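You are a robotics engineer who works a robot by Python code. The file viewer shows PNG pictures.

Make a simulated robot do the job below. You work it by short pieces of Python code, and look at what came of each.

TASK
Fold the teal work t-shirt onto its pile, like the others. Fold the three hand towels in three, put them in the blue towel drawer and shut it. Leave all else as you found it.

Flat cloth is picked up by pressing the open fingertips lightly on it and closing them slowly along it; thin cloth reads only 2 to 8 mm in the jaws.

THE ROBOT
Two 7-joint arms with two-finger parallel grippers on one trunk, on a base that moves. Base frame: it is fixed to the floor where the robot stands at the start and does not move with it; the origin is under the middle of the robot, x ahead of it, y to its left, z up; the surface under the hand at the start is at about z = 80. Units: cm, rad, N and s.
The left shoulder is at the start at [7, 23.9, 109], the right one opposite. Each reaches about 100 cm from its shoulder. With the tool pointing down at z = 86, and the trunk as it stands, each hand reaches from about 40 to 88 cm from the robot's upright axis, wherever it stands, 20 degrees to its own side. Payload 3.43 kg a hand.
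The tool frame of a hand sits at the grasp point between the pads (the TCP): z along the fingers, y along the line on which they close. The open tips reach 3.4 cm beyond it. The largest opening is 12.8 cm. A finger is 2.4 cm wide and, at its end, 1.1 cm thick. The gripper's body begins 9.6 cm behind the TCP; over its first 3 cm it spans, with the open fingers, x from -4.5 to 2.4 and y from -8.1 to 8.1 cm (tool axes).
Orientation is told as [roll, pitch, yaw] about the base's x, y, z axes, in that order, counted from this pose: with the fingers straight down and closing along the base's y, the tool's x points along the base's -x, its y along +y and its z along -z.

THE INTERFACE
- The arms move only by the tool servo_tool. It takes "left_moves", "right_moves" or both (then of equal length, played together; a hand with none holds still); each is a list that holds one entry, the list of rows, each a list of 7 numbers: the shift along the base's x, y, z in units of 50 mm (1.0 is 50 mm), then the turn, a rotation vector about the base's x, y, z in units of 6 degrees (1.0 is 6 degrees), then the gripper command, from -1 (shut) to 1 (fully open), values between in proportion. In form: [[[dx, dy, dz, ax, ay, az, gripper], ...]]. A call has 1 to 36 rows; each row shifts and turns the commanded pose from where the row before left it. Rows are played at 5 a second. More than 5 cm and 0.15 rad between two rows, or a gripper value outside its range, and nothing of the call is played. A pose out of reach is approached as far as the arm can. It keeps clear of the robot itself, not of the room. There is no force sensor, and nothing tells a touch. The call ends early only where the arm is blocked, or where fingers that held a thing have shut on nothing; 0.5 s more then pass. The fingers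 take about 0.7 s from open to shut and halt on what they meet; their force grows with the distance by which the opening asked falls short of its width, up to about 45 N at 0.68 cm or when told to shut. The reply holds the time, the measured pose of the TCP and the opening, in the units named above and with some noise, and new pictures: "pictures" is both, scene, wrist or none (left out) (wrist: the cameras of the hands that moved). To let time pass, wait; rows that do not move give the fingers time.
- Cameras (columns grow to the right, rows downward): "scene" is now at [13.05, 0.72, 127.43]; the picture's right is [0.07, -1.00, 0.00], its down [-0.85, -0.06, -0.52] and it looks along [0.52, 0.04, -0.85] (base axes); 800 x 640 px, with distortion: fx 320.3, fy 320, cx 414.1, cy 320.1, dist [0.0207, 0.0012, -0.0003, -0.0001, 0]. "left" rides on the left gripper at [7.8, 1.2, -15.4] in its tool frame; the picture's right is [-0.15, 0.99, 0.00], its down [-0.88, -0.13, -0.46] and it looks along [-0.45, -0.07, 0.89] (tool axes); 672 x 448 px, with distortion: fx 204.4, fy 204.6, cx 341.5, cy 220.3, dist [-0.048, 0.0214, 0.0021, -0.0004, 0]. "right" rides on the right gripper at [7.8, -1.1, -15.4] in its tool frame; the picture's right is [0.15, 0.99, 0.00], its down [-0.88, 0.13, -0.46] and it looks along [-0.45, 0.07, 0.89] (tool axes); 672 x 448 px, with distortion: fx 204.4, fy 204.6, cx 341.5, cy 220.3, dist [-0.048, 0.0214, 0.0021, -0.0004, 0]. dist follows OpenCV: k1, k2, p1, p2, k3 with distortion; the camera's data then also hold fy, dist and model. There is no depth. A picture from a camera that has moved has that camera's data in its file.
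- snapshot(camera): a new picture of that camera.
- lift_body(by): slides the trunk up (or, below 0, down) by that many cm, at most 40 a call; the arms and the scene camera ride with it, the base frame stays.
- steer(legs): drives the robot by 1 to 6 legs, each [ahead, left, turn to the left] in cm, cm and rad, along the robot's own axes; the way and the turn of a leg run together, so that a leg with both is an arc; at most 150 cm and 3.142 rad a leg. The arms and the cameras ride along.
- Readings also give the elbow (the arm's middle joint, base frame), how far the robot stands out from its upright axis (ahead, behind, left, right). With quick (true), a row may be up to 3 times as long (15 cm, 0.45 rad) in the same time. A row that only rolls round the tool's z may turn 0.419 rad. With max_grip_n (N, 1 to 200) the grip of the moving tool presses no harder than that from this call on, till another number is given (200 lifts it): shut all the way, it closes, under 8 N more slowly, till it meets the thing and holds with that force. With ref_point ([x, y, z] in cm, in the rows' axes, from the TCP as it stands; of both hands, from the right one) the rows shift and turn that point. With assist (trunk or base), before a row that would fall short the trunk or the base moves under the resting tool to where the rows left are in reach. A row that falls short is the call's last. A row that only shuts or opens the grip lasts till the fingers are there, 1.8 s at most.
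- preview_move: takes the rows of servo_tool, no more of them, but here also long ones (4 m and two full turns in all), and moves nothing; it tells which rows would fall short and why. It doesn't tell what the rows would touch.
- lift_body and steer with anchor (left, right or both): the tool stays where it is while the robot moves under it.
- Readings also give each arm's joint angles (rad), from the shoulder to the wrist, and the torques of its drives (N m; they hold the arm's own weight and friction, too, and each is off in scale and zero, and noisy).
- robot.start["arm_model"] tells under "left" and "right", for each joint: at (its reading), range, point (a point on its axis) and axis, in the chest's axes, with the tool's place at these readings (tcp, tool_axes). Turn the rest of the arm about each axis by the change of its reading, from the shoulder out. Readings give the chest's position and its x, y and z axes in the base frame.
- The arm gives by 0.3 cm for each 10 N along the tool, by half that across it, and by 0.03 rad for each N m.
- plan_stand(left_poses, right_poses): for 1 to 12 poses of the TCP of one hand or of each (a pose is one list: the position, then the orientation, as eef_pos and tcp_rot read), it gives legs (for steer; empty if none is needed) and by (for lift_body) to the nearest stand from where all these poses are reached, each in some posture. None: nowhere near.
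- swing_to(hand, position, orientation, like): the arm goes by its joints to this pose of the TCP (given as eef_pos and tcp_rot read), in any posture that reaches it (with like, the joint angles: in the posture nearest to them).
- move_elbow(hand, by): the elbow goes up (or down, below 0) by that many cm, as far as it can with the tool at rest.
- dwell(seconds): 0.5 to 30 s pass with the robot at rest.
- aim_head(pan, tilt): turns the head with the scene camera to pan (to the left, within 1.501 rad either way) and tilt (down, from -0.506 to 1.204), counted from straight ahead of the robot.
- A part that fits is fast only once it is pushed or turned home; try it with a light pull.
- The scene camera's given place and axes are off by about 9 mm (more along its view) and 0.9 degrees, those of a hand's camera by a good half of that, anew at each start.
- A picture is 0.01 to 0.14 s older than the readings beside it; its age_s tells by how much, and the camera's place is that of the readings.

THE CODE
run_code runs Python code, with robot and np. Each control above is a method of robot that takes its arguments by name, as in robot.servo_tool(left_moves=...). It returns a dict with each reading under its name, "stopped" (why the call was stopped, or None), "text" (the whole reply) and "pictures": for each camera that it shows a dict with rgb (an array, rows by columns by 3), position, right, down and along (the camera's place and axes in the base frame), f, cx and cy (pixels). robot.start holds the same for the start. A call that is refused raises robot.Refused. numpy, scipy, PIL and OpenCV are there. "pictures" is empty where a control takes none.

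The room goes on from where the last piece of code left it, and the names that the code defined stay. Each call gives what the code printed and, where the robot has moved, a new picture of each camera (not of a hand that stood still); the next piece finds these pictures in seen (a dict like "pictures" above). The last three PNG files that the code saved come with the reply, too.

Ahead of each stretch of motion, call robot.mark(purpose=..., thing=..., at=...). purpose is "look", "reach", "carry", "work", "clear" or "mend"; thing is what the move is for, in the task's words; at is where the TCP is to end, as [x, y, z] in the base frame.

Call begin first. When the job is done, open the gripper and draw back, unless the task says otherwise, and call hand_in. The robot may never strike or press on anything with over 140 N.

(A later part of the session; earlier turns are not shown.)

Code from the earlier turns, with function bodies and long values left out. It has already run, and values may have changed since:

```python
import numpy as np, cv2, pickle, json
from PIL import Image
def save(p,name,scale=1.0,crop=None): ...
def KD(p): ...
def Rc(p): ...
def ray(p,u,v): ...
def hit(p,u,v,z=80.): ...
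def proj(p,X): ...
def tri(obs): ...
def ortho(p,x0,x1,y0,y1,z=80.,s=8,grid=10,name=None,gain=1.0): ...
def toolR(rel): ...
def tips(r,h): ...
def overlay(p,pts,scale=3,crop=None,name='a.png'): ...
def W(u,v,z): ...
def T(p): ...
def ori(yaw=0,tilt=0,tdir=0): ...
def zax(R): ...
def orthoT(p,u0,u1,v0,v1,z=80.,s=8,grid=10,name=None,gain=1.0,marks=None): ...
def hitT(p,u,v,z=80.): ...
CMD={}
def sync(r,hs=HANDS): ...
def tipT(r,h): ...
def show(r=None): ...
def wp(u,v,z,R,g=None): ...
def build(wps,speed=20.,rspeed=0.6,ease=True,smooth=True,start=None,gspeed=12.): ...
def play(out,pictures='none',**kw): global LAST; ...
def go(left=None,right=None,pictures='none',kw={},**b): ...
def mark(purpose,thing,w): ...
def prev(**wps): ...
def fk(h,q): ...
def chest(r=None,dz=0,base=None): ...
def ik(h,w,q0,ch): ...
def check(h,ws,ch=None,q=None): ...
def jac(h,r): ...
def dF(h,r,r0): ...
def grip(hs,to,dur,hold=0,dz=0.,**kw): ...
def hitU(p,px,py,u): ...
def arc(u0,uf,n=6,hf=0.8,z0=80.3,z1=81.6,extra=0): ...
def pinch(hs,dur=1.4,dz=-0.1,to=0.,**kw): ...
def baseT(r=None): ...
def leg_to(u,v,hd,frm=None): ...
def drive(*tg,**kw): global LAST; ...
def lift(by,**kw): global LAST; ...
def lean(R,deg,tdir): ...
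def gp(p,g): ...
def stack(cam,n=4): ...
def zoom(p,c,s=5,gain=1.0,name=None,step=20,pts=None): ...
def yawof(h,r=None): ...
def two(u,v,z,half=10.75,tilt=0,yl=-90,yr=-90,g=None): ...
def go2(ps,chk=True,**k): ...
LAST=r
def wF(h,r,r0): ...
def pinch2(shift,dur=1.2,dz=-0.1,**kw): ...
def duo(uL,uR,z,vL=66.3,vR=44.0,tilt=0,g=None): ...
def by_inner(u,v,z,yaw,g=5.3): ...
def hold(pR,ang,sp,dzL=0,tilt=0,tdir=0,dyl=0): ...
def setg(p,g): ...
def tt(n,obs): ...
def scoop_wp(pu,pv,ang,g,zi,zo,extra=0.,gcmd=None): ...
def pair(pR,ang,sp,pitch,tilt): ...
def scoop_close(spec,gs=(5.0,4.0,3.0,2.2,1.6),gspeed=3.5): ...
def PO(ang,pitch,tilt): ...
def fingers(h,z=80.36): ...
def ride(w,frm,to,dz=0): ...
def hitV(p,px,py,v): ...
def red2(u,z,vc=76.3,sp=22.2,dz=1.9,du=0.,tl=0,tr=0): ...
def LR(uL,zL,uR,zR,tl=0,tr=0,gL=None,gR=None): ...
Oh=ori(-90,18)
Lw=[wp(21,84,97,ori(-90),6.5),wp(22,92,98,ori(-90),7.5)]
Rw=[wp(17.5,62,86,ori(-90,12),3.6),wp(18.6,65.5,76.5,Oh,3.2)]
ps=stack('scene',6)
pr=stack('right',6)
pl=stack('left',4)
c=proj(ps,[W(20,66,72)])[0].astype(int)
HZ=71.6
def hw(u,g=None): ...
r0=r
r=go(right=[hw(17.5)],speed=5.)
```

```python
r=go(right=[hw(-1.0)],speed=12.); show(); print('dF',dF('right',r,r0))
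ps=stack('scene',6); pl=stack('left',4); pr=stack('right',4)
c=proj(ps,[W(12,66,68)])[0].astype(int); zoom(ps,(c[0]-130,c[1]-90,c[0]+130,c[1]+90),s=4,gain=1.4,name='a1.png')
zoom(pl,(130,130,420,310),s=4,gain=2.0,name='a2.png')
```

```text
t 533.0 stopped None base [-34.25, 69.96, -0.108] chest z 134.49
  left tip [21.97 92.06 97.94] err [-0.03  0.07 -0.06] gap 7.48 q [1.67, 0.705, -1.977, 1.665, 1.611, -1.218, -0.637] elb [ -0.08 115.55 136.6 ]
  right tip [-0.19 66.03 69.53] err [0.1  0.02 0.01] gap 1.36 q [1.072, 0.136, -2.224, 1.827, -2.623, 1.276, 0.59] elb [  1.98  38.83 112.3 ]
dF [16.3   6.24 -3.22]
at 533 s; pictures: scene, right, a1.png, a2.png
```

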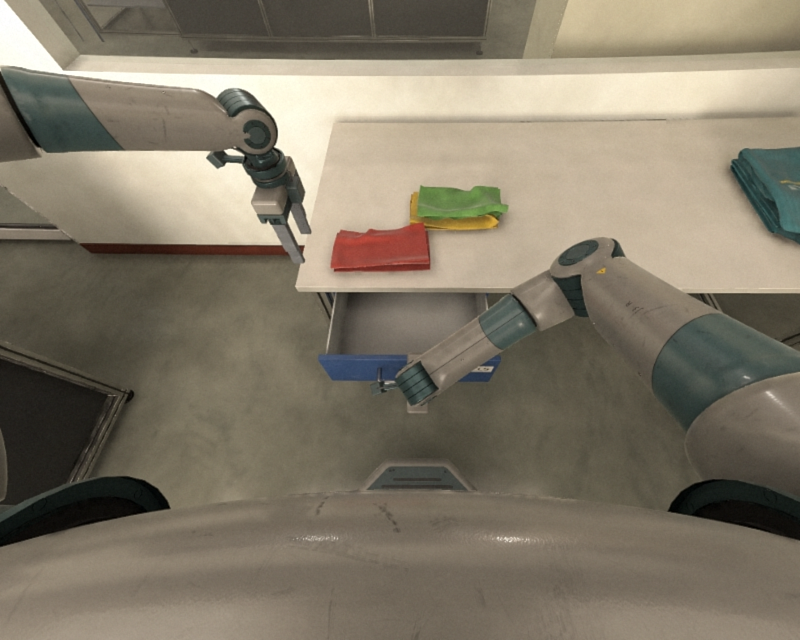

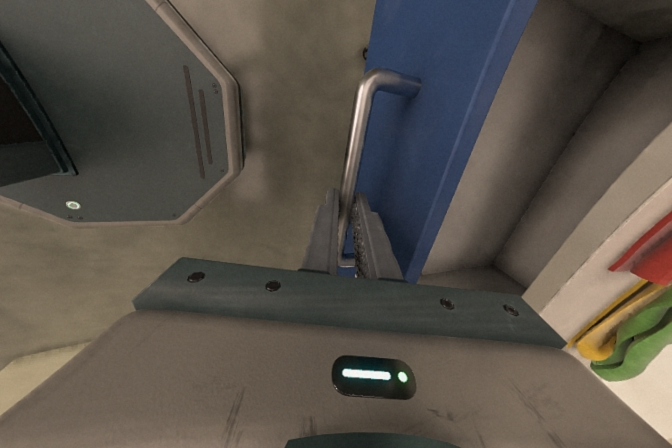

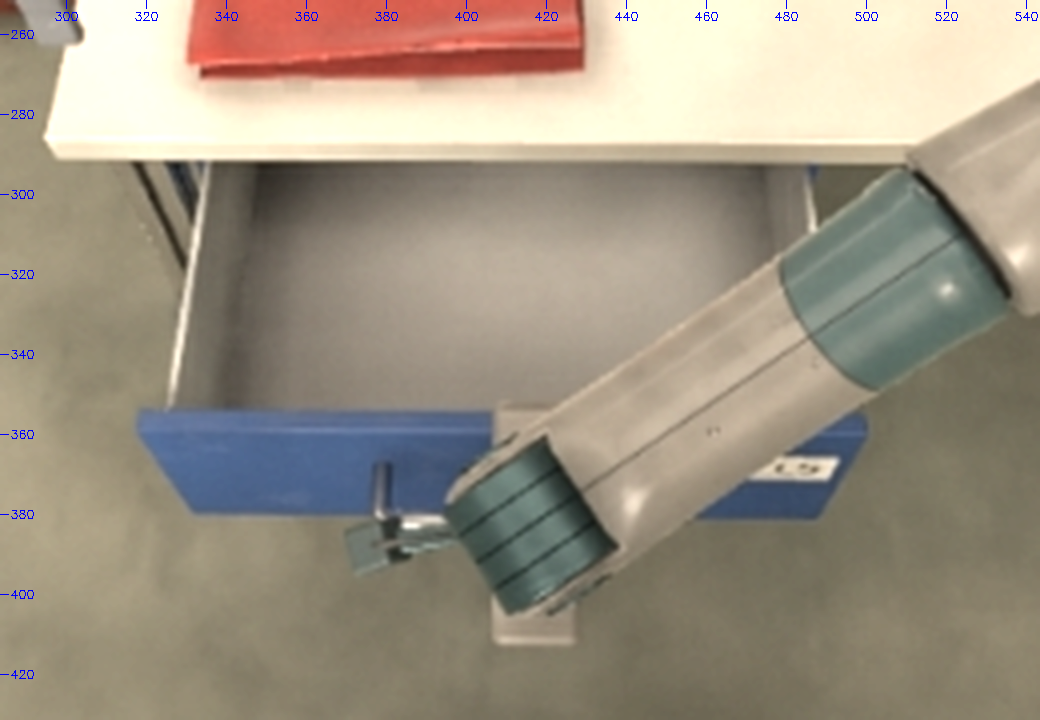

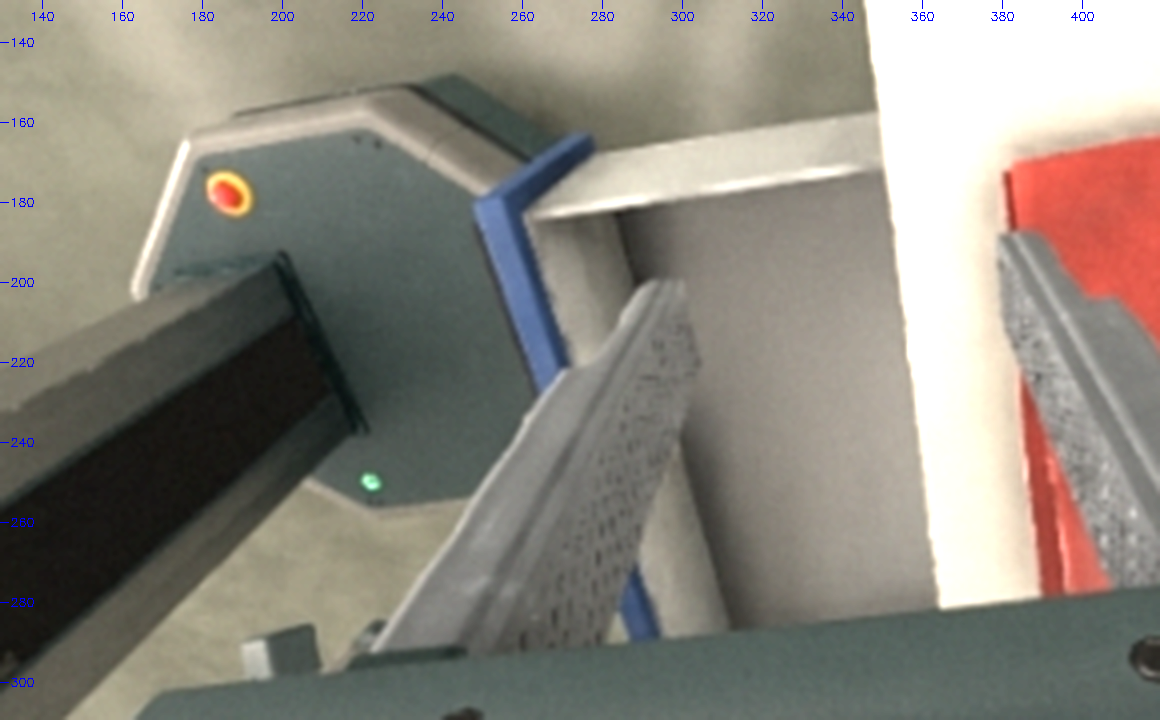

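```python
tt('panel top L front',[(ps,318,358),(pl,248,181)])
tt('panel bottom L',[(ps,332,380),(pl,274,163)])
for z in (74,75,76): print('side top',z,hitT(ps,336,293,z),hitT(ps,326,353,z),hitT(pl,263,183,z),hitT(pl,345,172,z),'R',hitT(ps,484,294,z),hitT(ps,487,308,z))
for z in (60,61,62,63,64): print('floor',z,'L',hitT(ps,348,293,z),hitT(ps,339,354,z),'R',hitT(ps,475,294,z),'front',hitT(pl,284,183,z),hitT(pl,312,287,z),'back',hitT(pr,641,43,z),hitT(pr,495,264,z))
zoom(pr,(400,0,672,300),s=3,gain=2.4,name='a3.png')
```

```text
panel top L front [ 3.09 90.95 76.89] [0.36, 0.36]
panel bottom L [ 3.23 91.08 59.71] [0.23, 0.23]
side top 74 [25.24 89.34 74.  ] [ 5.91 89.65 74.  ] [ 4.51 89.69 74.  ] [22.36 89.32 74.  ] R [24.96 45.51 74.  ] [20.09 45.17 74.  ]
side top 75 [24.55 89.04 75.  ] [ 5.47 89.36 75.  ] [ 4.95 89.93 75.  ] [22.38 89.57 75.  ] R [24.28 45.78 75.  ] [19.47 45.44 75.  ]
side top 76 [23.87 88.75 76.  ] [ 5.03 89.06 76.  ] [ 5.38 90.16 76.  ] [22.39 89.82 76.  ] R [23.6  46.04 76.  ] [18.85 45.7  76.  ]
floor 60 L [34.84 89.26 60.  ] [11.72 89.71 60.  ] R [34.5  44.95 60.  ] front [ 4.4  85.39 60.  ] [ 3.7  44.83 60.  ] back [52.12 91.37 60.  ] [52.75 43.94 60.  ]
floor 61 L [34.15 89.01 61.  ] [11.28 89.45 61.  ] R [33.82 45.18 61.  ] front [ 4.73 85.64 61.  ] [ 4.04 45.8  61.  ] back [49.92 90.71 61.  ] [50.52 45.04 61.  ]
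floor 62 L [33.47 88.77 62.  ] [10.85 89.2  62.  ] R [33.13 45.41 62.  ] front [ 5.06 85.9  62.  ] [ 4.38 46.77 62.  ] back [47.71 90.05 62.  ] [48.3  46.14 62.  ]
floor 63 L [32.78 88.52 63.  ] [10.41 88.95 63.  ] R [32.45 45.64 63.  ] front [ 5.39 86.16 63.  ] [ 4.72 47.74 63.  ] back [45.51 89.39 63.  ] [46.07 47.25 63.  ]
floor 64 L [32.1  88.27 64.  ] [ 9.98 88.7  64.  ] R [31.77 45.87 64.  ] front [ 5.72 86.41 64.  ] [ 5.06 48.71 64.  ] back [43.31 88.74 64.  ] [43.85 48.35 64.  ]
at 533 s; pictures: a3.png
```

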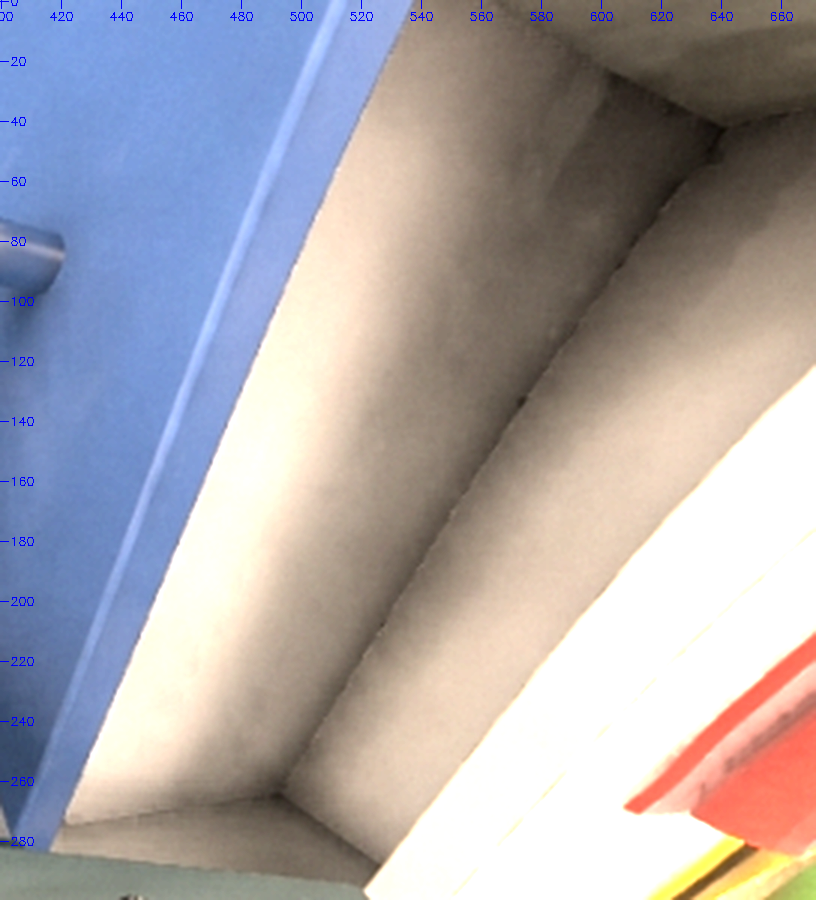

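```python
rp=LAST
for u,sp in ((-8.0,10.),(-9.6,6.),(-11.2,6.),(-12.6,6.)):
    r=go(right=[hw(u)],speed=sp,ease=(u==-8.0))
    e=T(np.array(r['right_eef_pos'])-CMD['right'][0]); d=dF('right',r,rp); print(u,e,d,r['right_finger_gap']); rp=r
    if e[0]>0.4 or (u!=-8.0 and d[0]>10): break
show()
ps=stack('scene',4)
```

```text
-8.0 [0.08 0.05 0.02] [ 3.7  -1.54  2.1 ] 1.36
-9.6 [0.08 0.06 0.02] [-0.53  1.   -0.95] 1.36
-11.2 [-0.01  0.07  0.02] [1.98 0.08 1.28] 1.36
-12.6 [-0.02  0.07  0.02] [ 0.68 -0.85  1.2 ] 1.36
t 537.1 stopped None base [-34.25, 69.96, -0.108] chest z 134.61
  left tip [21.94 92.05 97.97] err [-0.06  0.07 -0.03] gap 7.48 q [1.667, 0.703, -1.979, 1.662, 1.611, -1.216, -0.637] elb [ -0.07 115.45 136.7 ]
  right tip [-11.92  66.07  69.53] err [-0.02  0.08  0.02] gap 1.36 q [0.932, 0.084, -2.292, 1.981, -2.751, 1.503, 0.764] elb [ -1.46  40.98 107.4 ]
at 537 s; pictures: scene, right
```

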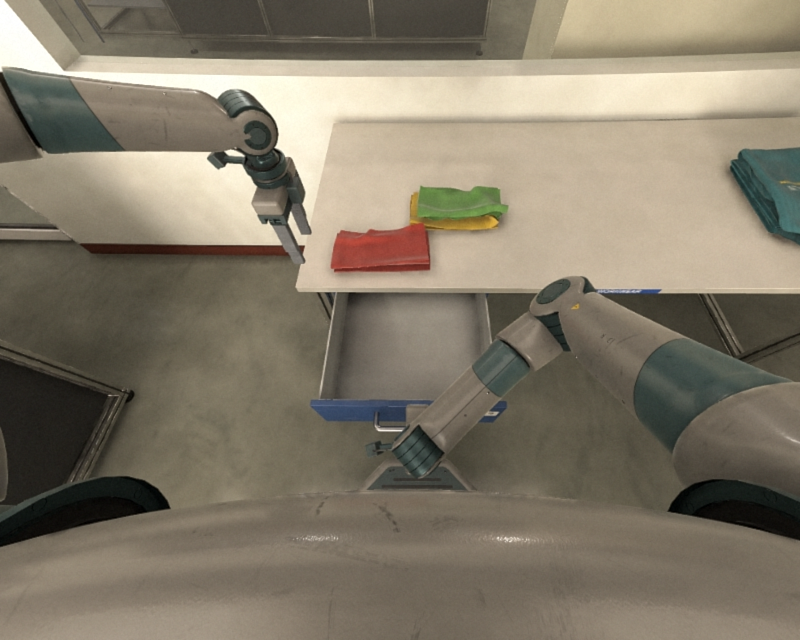

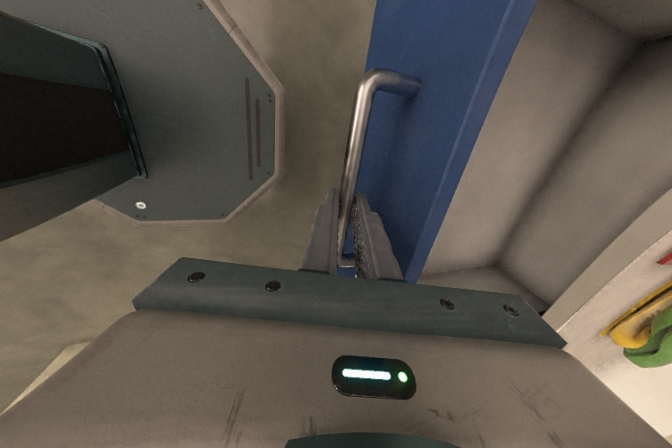

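```python
B2=(-13,54,0); b0=baseT()
Os=lean(ori(-90),10,180)
eL,eR=wp(56,63.6,92,Os,9.0),wp(56,44.0,92,Os,9.0)
ch=chest(base=(*B2,121))
check('left',[eL,scoop_wp(54,63.3,180,8.5,82,80.2),scoop_wp(54,63.3,180,2.2,82,80.7)],ch); check('right',[eR,scoop_wp(54,44.3,180,8.5,82,80.2),scoop_wp(54,44.3,180,2.2,82,80.7)],ch)
mark('clear','blue towel drawer',ride(eR,b0,B2,-13.5))
r=grip(['right'],3.2,0.4)
p=hw(-12.6); up=(p[0]-7*zax(Oh),Oh,3.2)
Lw=[wp(22.5,91,98.5,ori(-90),7.5),wp(25,84,102,ori(-90),8),ride(eL,b0,B2,-13.5)]
Rw=[up,wp(2,60,93,ori(-90,6),6.),ride(eR,b0,B2,-13.5)]
r=go2(list(zip(Lw,Rw)),speed=[10.,24.,24.])
mark('reach','green and yellow hand towels',scoop_wp(54,44.3,180,8.5,82,80.2))
r=drive(B2)
lift(-13.5); show()
ps=stack('scene',6); pr=stack('right',6); pl=stack('left',6)
orthoT(pr,38,70,32,74,z=82,s=24,grid=5,name='a2.png',gain=1.3)
orthoT(pl,38,70,32,74,z=82,s=24,grid=5,name='a3.png',gain=1.6)
```

```text
left [56.  63.6 92. ] err 0.0 [ 1.66  0.26 -1.84  1.11  1.89 -1.51 -0.77] elbow [ 36.  86. 124.]
left [58.71 63.3  81.1 ] err 0.0 [ 1.48  0.14 -1.87  0.81  1.85 -1.44 -0.93] elbow [ 36.  81. 117.]
left [55.52 63.3  81.35] err 0.0 [ 1.43  0.03 -1.84  0.54  1.93 -1.67 -1.09] elbow [ 36.  76. 114.]
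right [56. 44. 92.] err 0.0 [ 1.43  0.27 -1.36  1.11 -1.64  1.79 -0.73] elbow [ 35.  22. 116.]
right [58.71 44.3  81.1 ] err 0.0 [ 1.32  0.15 -1.42  0.81 -1.71  1.64 -0.92] elbow [ 35.  27. 111.]
right [55.52 44.3  81.35] err 0.0 [ 1.32  0.04 -1.4   0.54 -1.64  1.8  -1.07] elbow [ 35.  31. 111.]
base [-12.5   54.26   0.2 ] None
chest z 121.09 None
t 547.6 stopped None base [-6.66, 55.28, -0.103] chest z 121.09
  left tip [56.39 63.69 92.13] err [0. 0. 0.] gap 8.89 q [1.674, 0.269, -1.841, 1.159, 1.892, -1.501, -0.731] elb [ 36.2   86.64 124.6 ]
  right tip [56.44 44.07 92.14] err [0. 0. 0.] gap 8.87 q [1.616, 0.304, -1.721, 1.173, -1.347, 1.574, -0.719] elb [ 36.41  20.69 122.5 ]
at 548 s; pictures: scene, right, left, a2.png, a3.png
```

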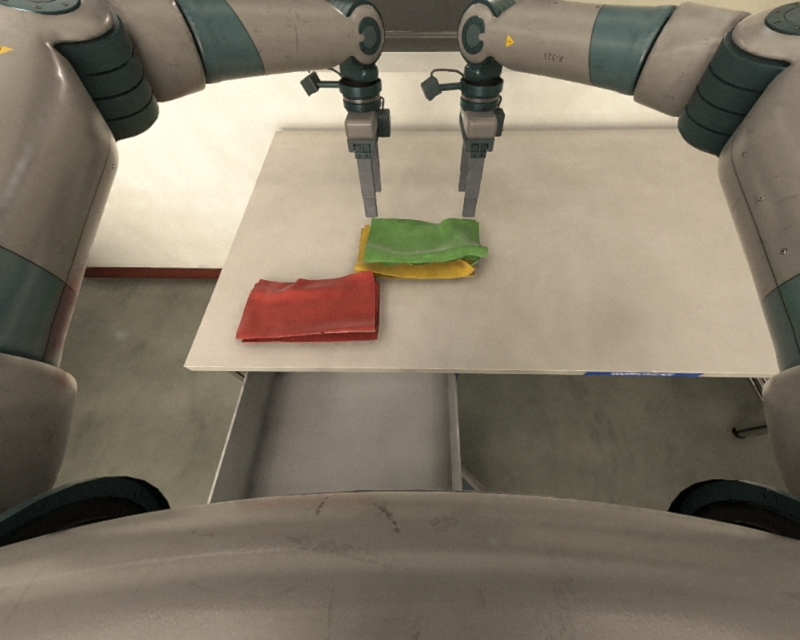

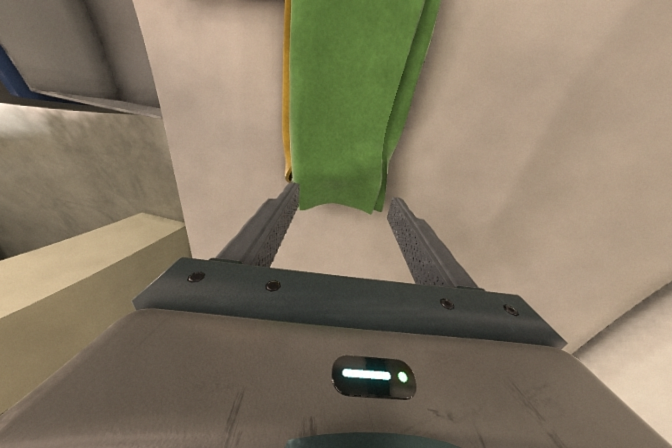

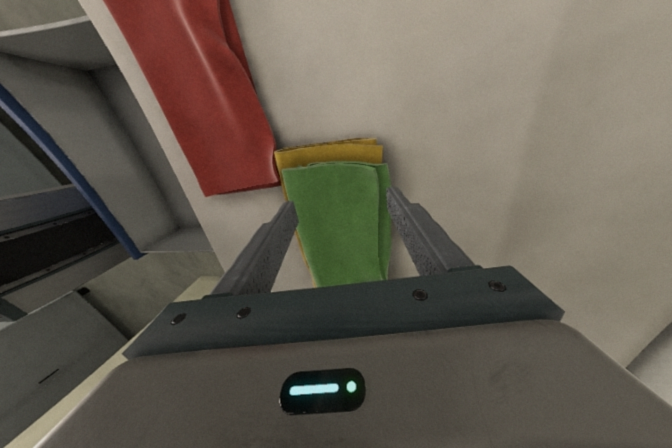

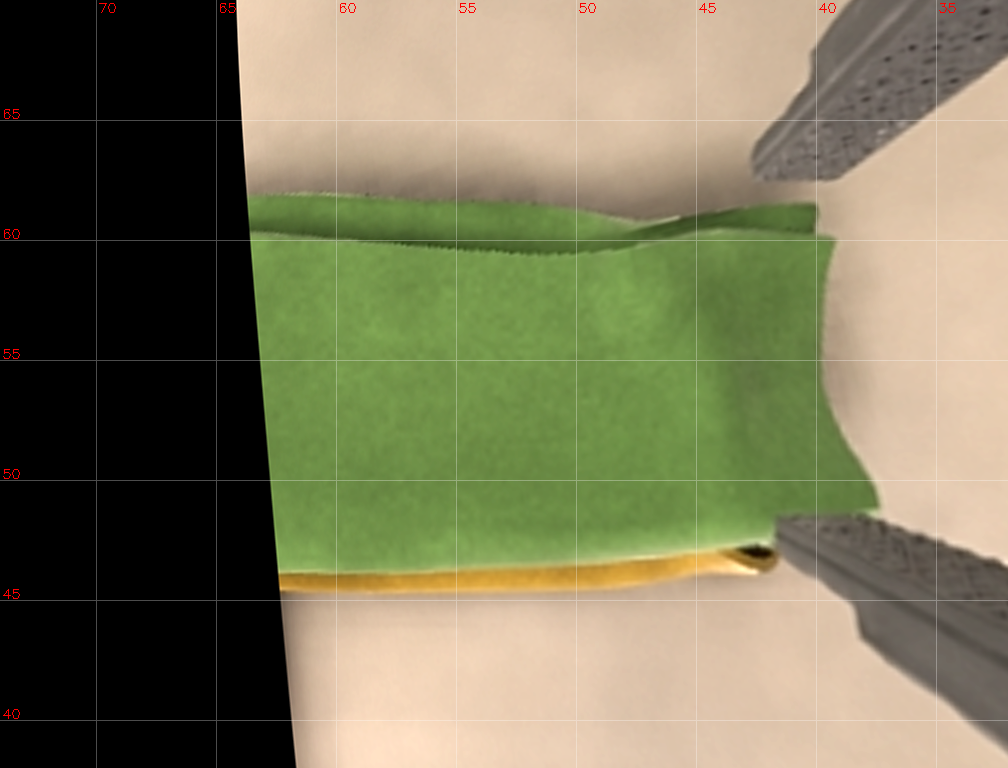

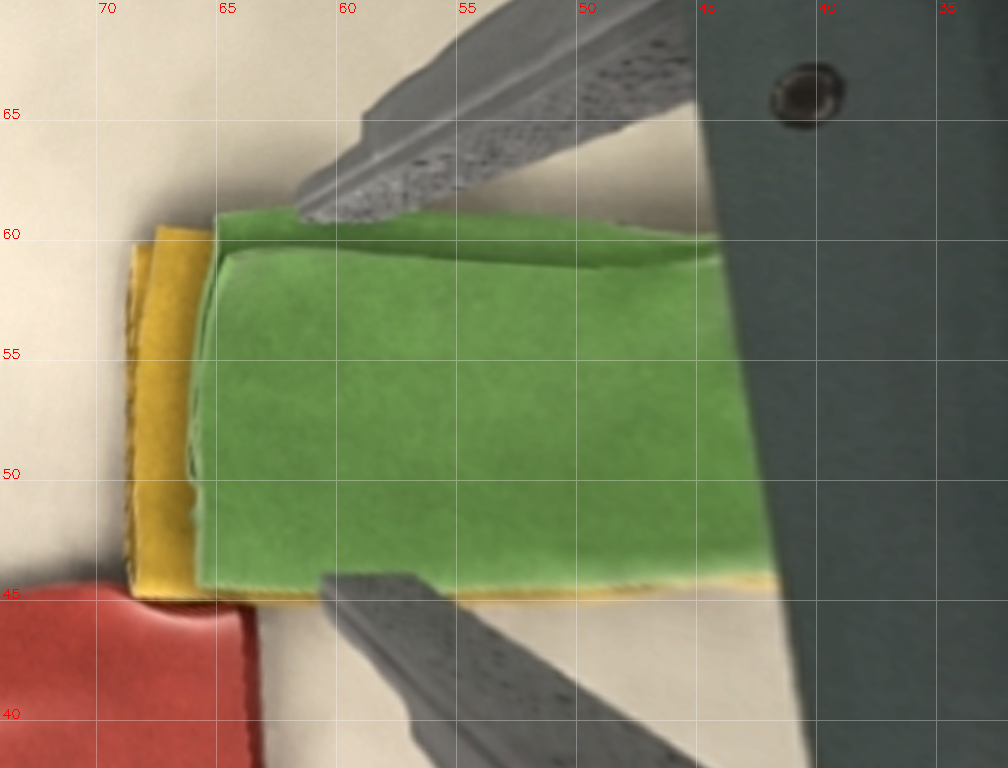

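```python
import inspect
show()
```

```text
t 547.6 stopped None base [-6.66, 55.28, -0.103] chest z 121.09
  left tip [56.39 63.69 92.13] err [0. 0. 0.] gap 8.89 q [1.674, 0.269, -1.841, 1.159, 1.892, -1.501, -0.731] elb [ 36.2   86.64 124.6 ]
  right tip [56.44 44.07 92.14] err [0. 0. 0.] gap 8.87 q [1.616, 0.304, -1.721, 1.173, -1.347, 1.574, -0.719] elb [ 36.41  20.69 122.5 ]
at 548 s; pictures: none, as the robot has not moved
```

```python
pS=stack('scene',3);pL=stack('left',3);pR=stack('right',3)
Image.fromarray(pS['rgb']).save('s.png')
zoom(pL,(100,60,600,448),2,1.2,'l.png',step=50)
zoom(pR,(100,60,600,448),2,1.2,'r.png',step=50)
```

```text
at 548 s; pictures: s.png, l.png, r.png
```

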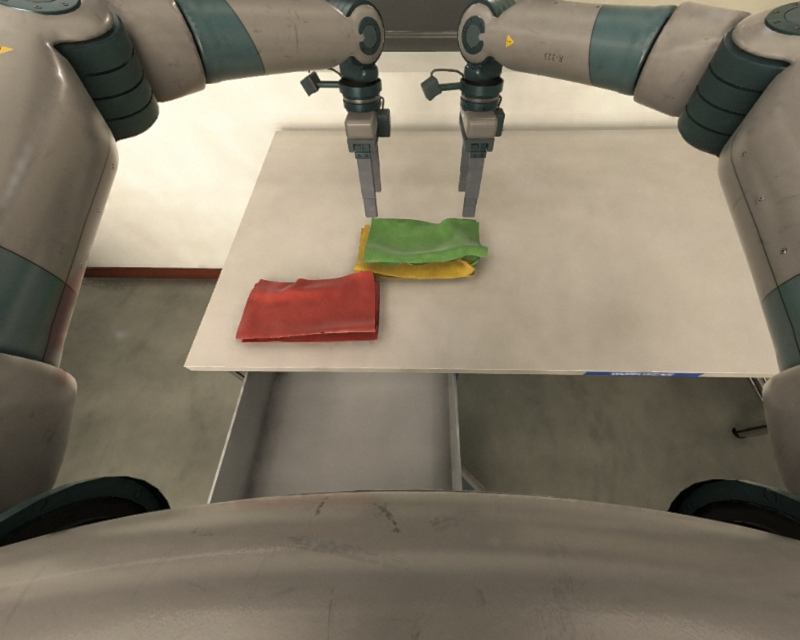

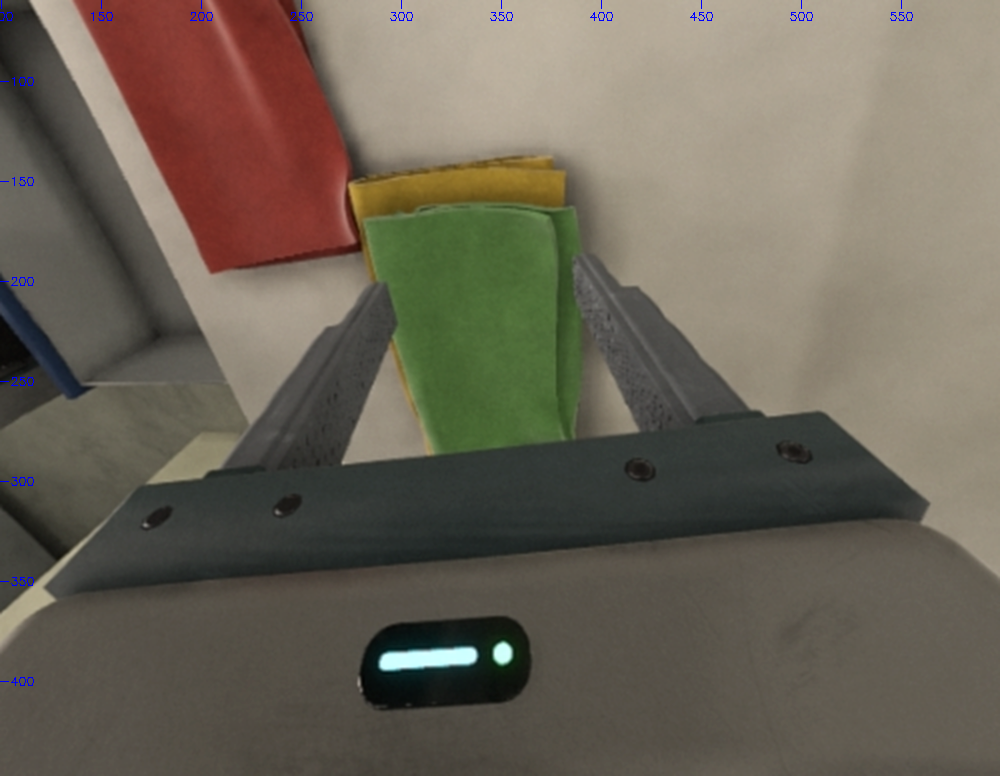

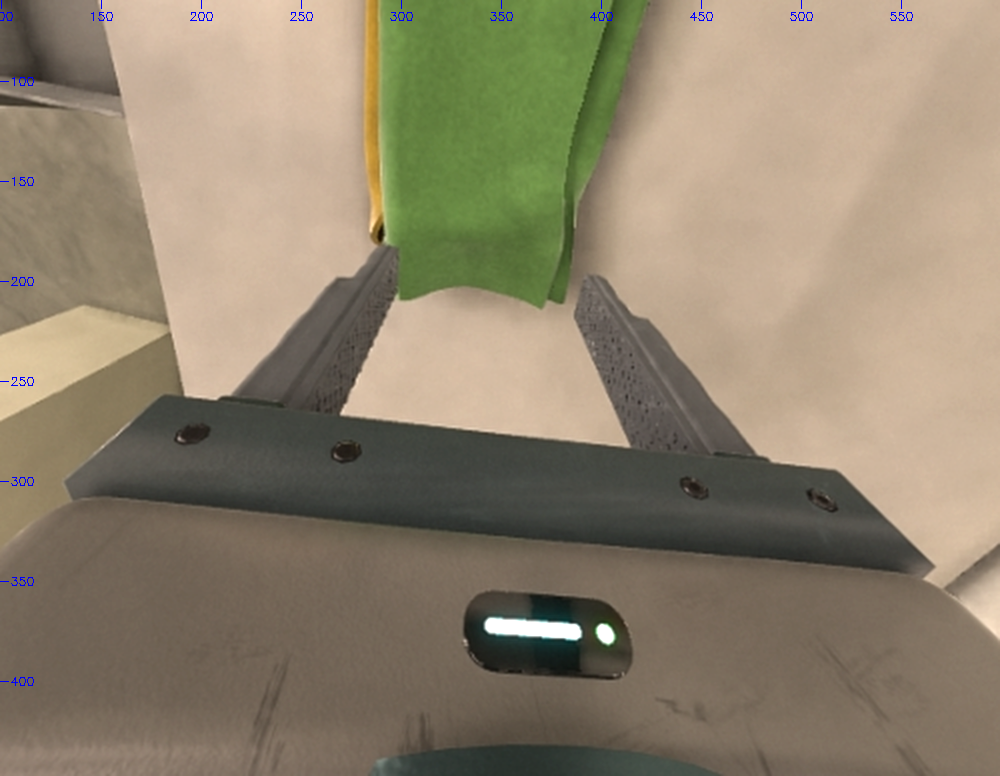

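```python
sL=scoop_wp(54,63.3,180,8.6,82.0,80.2); sR=scoop_wp(53.6,44.3,180,9.0,82.0,80.2)
print(T(sL[0]),T(sR[0]))
mk=[(54,63.3),(63.5,63.3),(53.6,44.3),(63.5,44.3)]
a=orthoT(pL,38,70,34,74,82.5,14,5,None,1.2,mk); b=orthoT(pR,38,70,34,74,82.5,14,5,None,1.2,mk); c=orthoT(pS,38,70,34,74,82.5,14,5,None,1.2,mk)
Image.fromarray(np.vstack([np.hstack([a,b]),np.hstack([c,c*0])])).save('o.png')
prev(left=[sL],right=[sR])
for g in (7.5,6,4.5,3,2.2):
    for zo in (80.2,80.6,81): print(g,zo,np.degrees(np.arcsin((82-zo)/(g+1.1))).round(1),end=' | ')
    print()
```

```text
[58.77 63.3  81.1 ] [58.57 44.3  81.1 ]
every row is in reach
7.5 80.2 12.1 | 7.5 80.6 9.4 | 7.5 81 6.7 | 
6 80.2 14.7 | 6 80.6 11.4 | 6 81 8.1 | 
4.5 80.2 18.7 | 4.5 80.6 14.5 | 4.5 81 10.3 | 
3 80.2 26.0 | 3 80.6 20.0 | 3 81 14.1 | 
2.2 80.2 33.1 | 2.2 80.6 25.1 | 2.2 81 17.6 | 
at 548 s; pictures: scene, o.png
```

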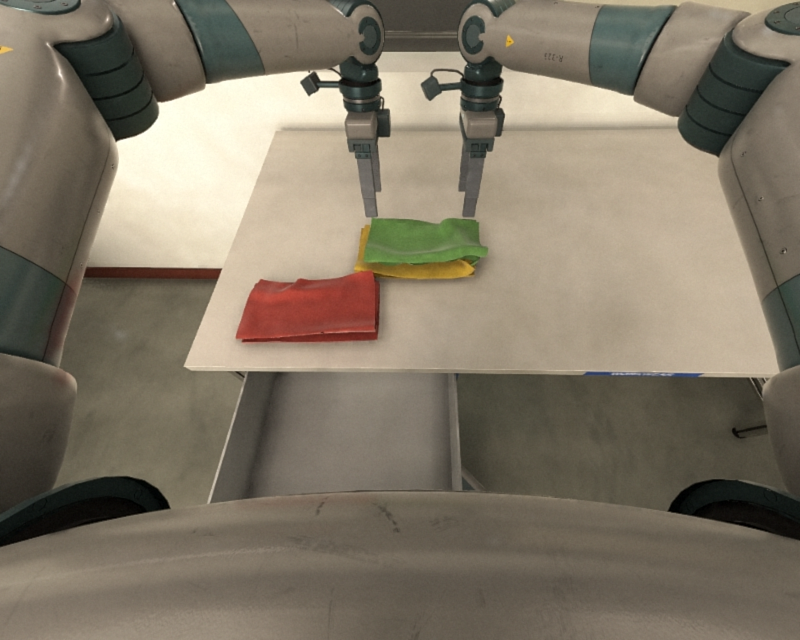

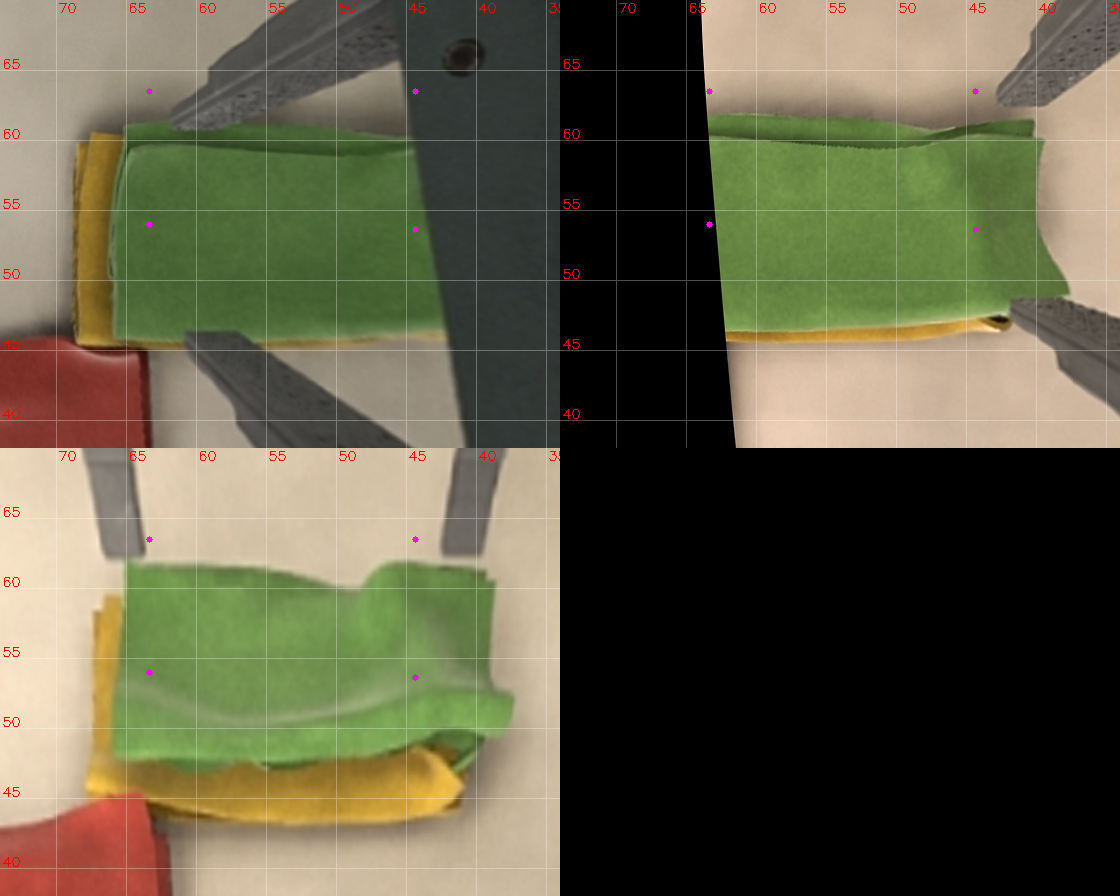

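```python
mark('reach','folded green and yellow hand towels',sR)
up=lambda w,d:(w[0]+np.array([0,0,d]),w[1],w[2])
r=go2([(up(sL,4.5),up(sR,4.5)),(sL,sR)],speed=[12,6])
show(r); print(r['left_joint torques'] if 'left_joint torques' in r else list(r.keys()))
pL=stack('left',2);pR=stack('right',2);pS=stack('scene',2)
zoom(pL,(220,110,480,300),4,1.3,'l.png');zoom(pR,(220,110,480,300),4,1.1,'r.png');zoom(pS,(300,170,540,330),4,1.0,'s.png')
```

```text
t 549.8 stopped None base [-6.66, 55.28, -0.103] chest z 121.08
  left tip [58.83 63.35 81.23] err [0.09 0.06 0.13] gap 8.58 q [1.499, 0.164, -1.868, 0.892, 1.838, -1.428, -0.883] elb [ 36.88  82.18 117.1 ]
  right tip [58.58 44.26 81.26] err [ 0.03 -0.05  0.15] gap 8.89 q [1.459, 0.213, -1.754, 0.941, -1.412, 1.477, -0.85] elb [ 36.8   24.55 115.8 ]
[29.71, -0.17, 4.37, -0.03, 0.1, -0.09, -0.04]
at 550 s; pictures: scene, right, left, l.png, r.png, s.png
```

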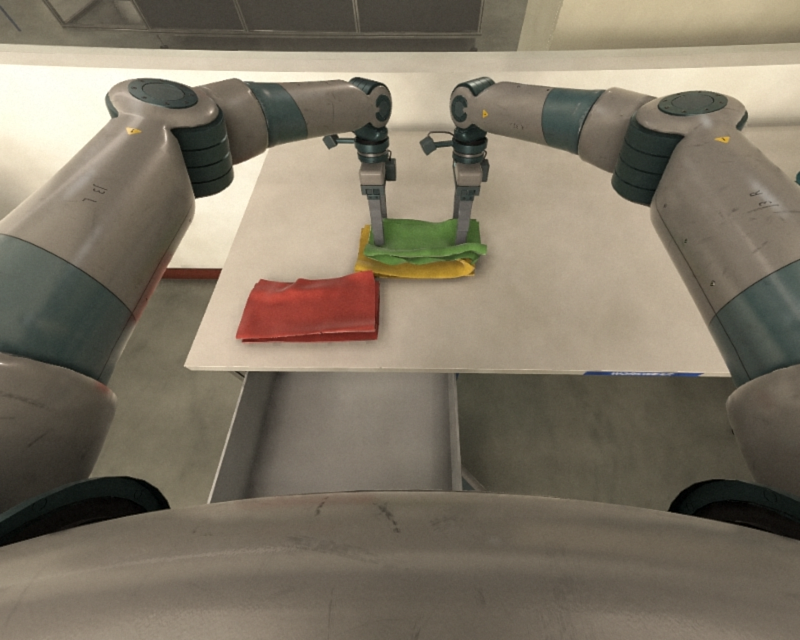

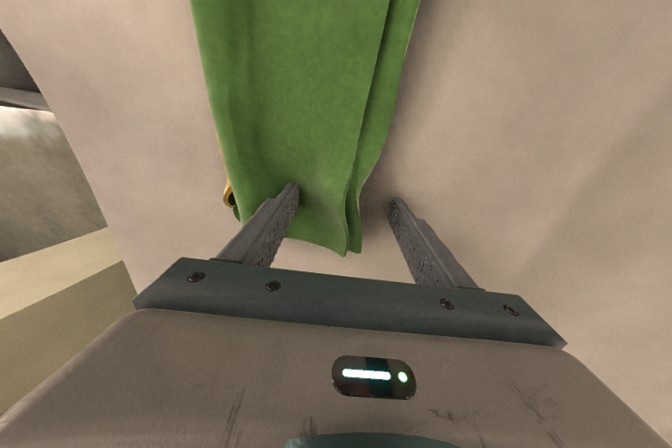

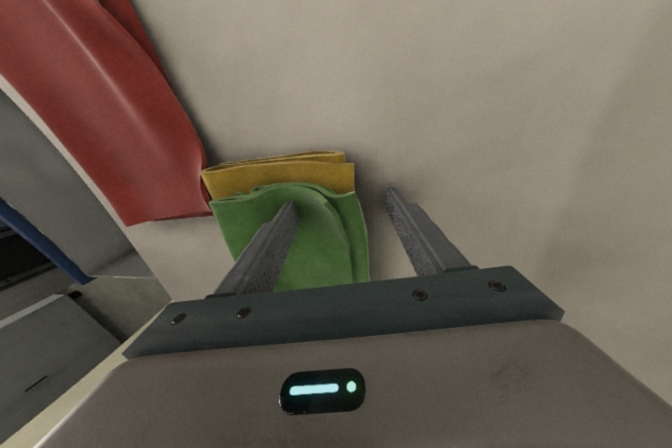

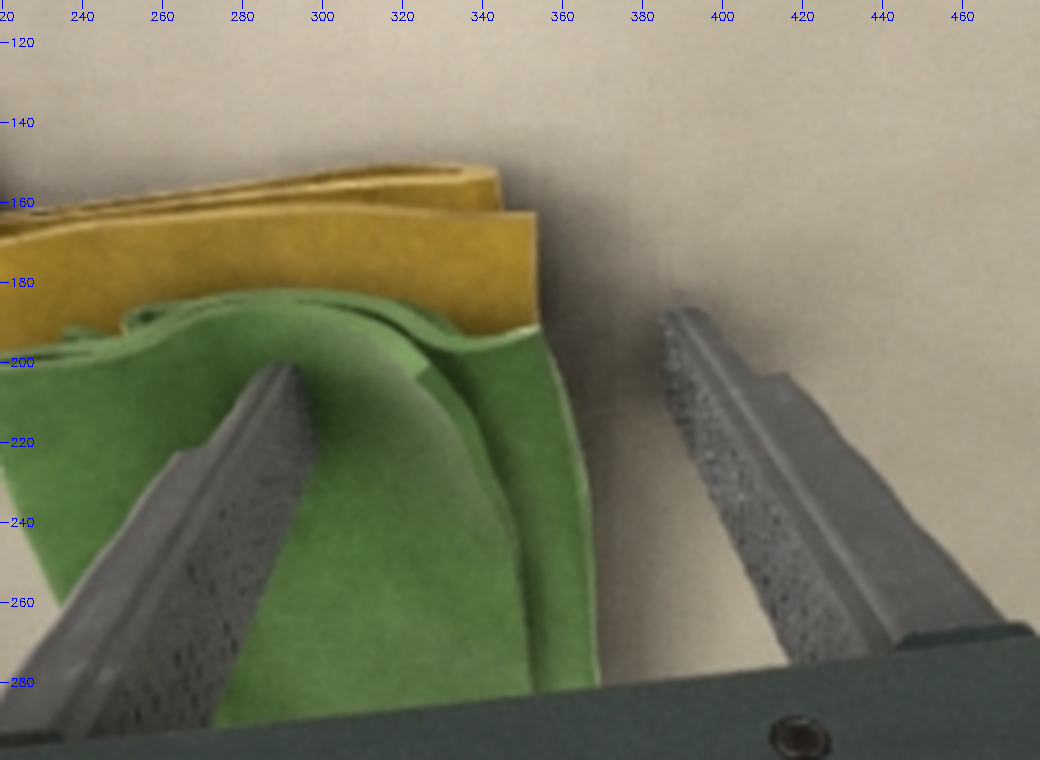

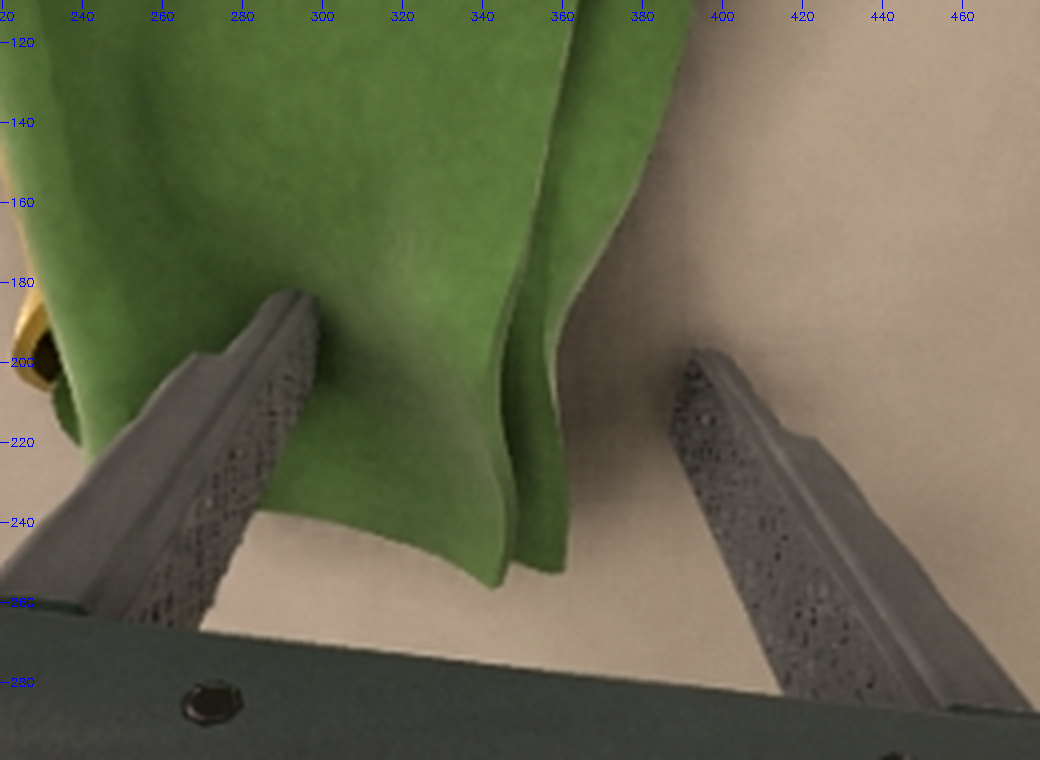

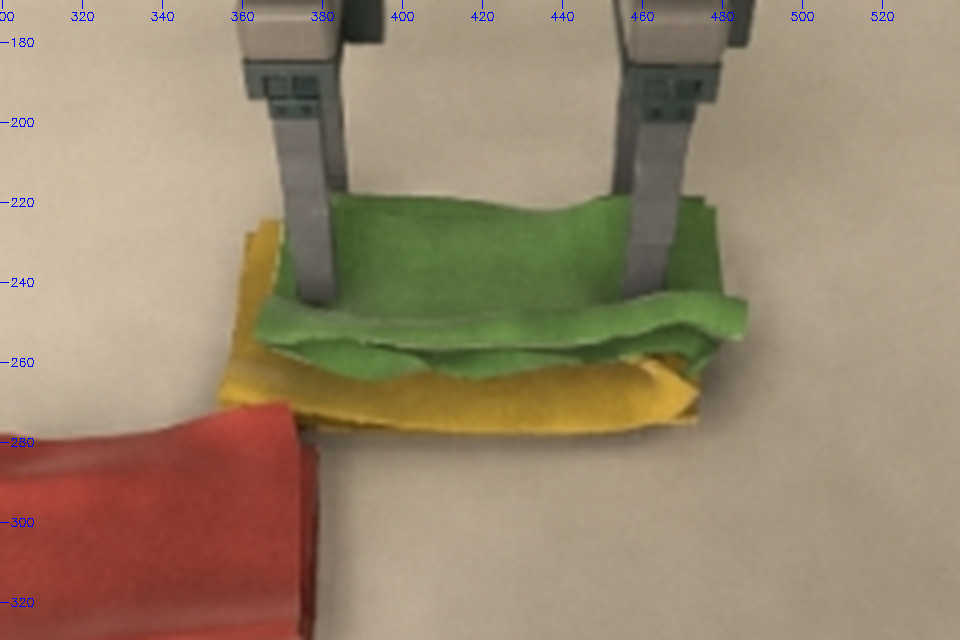

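```python
seq=[(7.5,80.12),(6.2,80.12),(5.0,80.15),(4.0,80.2),(3.2,80.35),(2.5,80.6)]
wl=[scoop_wp(54,63.3,180,g,82.0,zo) for g,zo in seq]; wr=[scoop_wp(53.6,44.3,180,g,82.0,zo) for g,zo in seq]
wl.append((wl[-1][0],wl[-1][1],0.)); wr.append((wr[-1][0],wr[-1][1],0.))
q=prev(left=wl,right=wr); assert 'every row' in q['text']
mark('reach','folded green and yellow hand towels',wr[-1])
r=go(left=wl,right=wr,gspeed=3.5,speed=8.,ease=False); r=grip(['left','right'],0.,0.2,hold=1)
show(r)
pL=stack('left',2);pR=stack('right',2);pS=stack('scene',2)
zoom(pL,(220,110,480,300),4,1.3,'l.png');zoom(pR,(220,110,480,300),4,1.1,'r.png');zoom(pS,(300,170,540,330),4,1.0,'s.png')
```

```text
every row is in reach
t 553.5 stopped None base [-6.66, 55.28, -0.103] chest z 121.07
  left tip [55.73 63.15 81.77] err [ 0.07 -0.14  0.47] gap 1.43 q [1.449, 0.075, -1.826, 0.656, 1.925, -1.649, -1.021] elb [ 36.78  78.35 115.  ]
  right tip [55.43 44.32 81.67] err [ 0.17 -0.03  0.37] gap 1.41 q [1.424, 0.133, -1.731, 0.733, -1.304, 1.665, -0.97] elb [ 36.95  27.98 114.3 ]
at 554 s; pictures: scene, right, left, l.png, r.png, s.png
```

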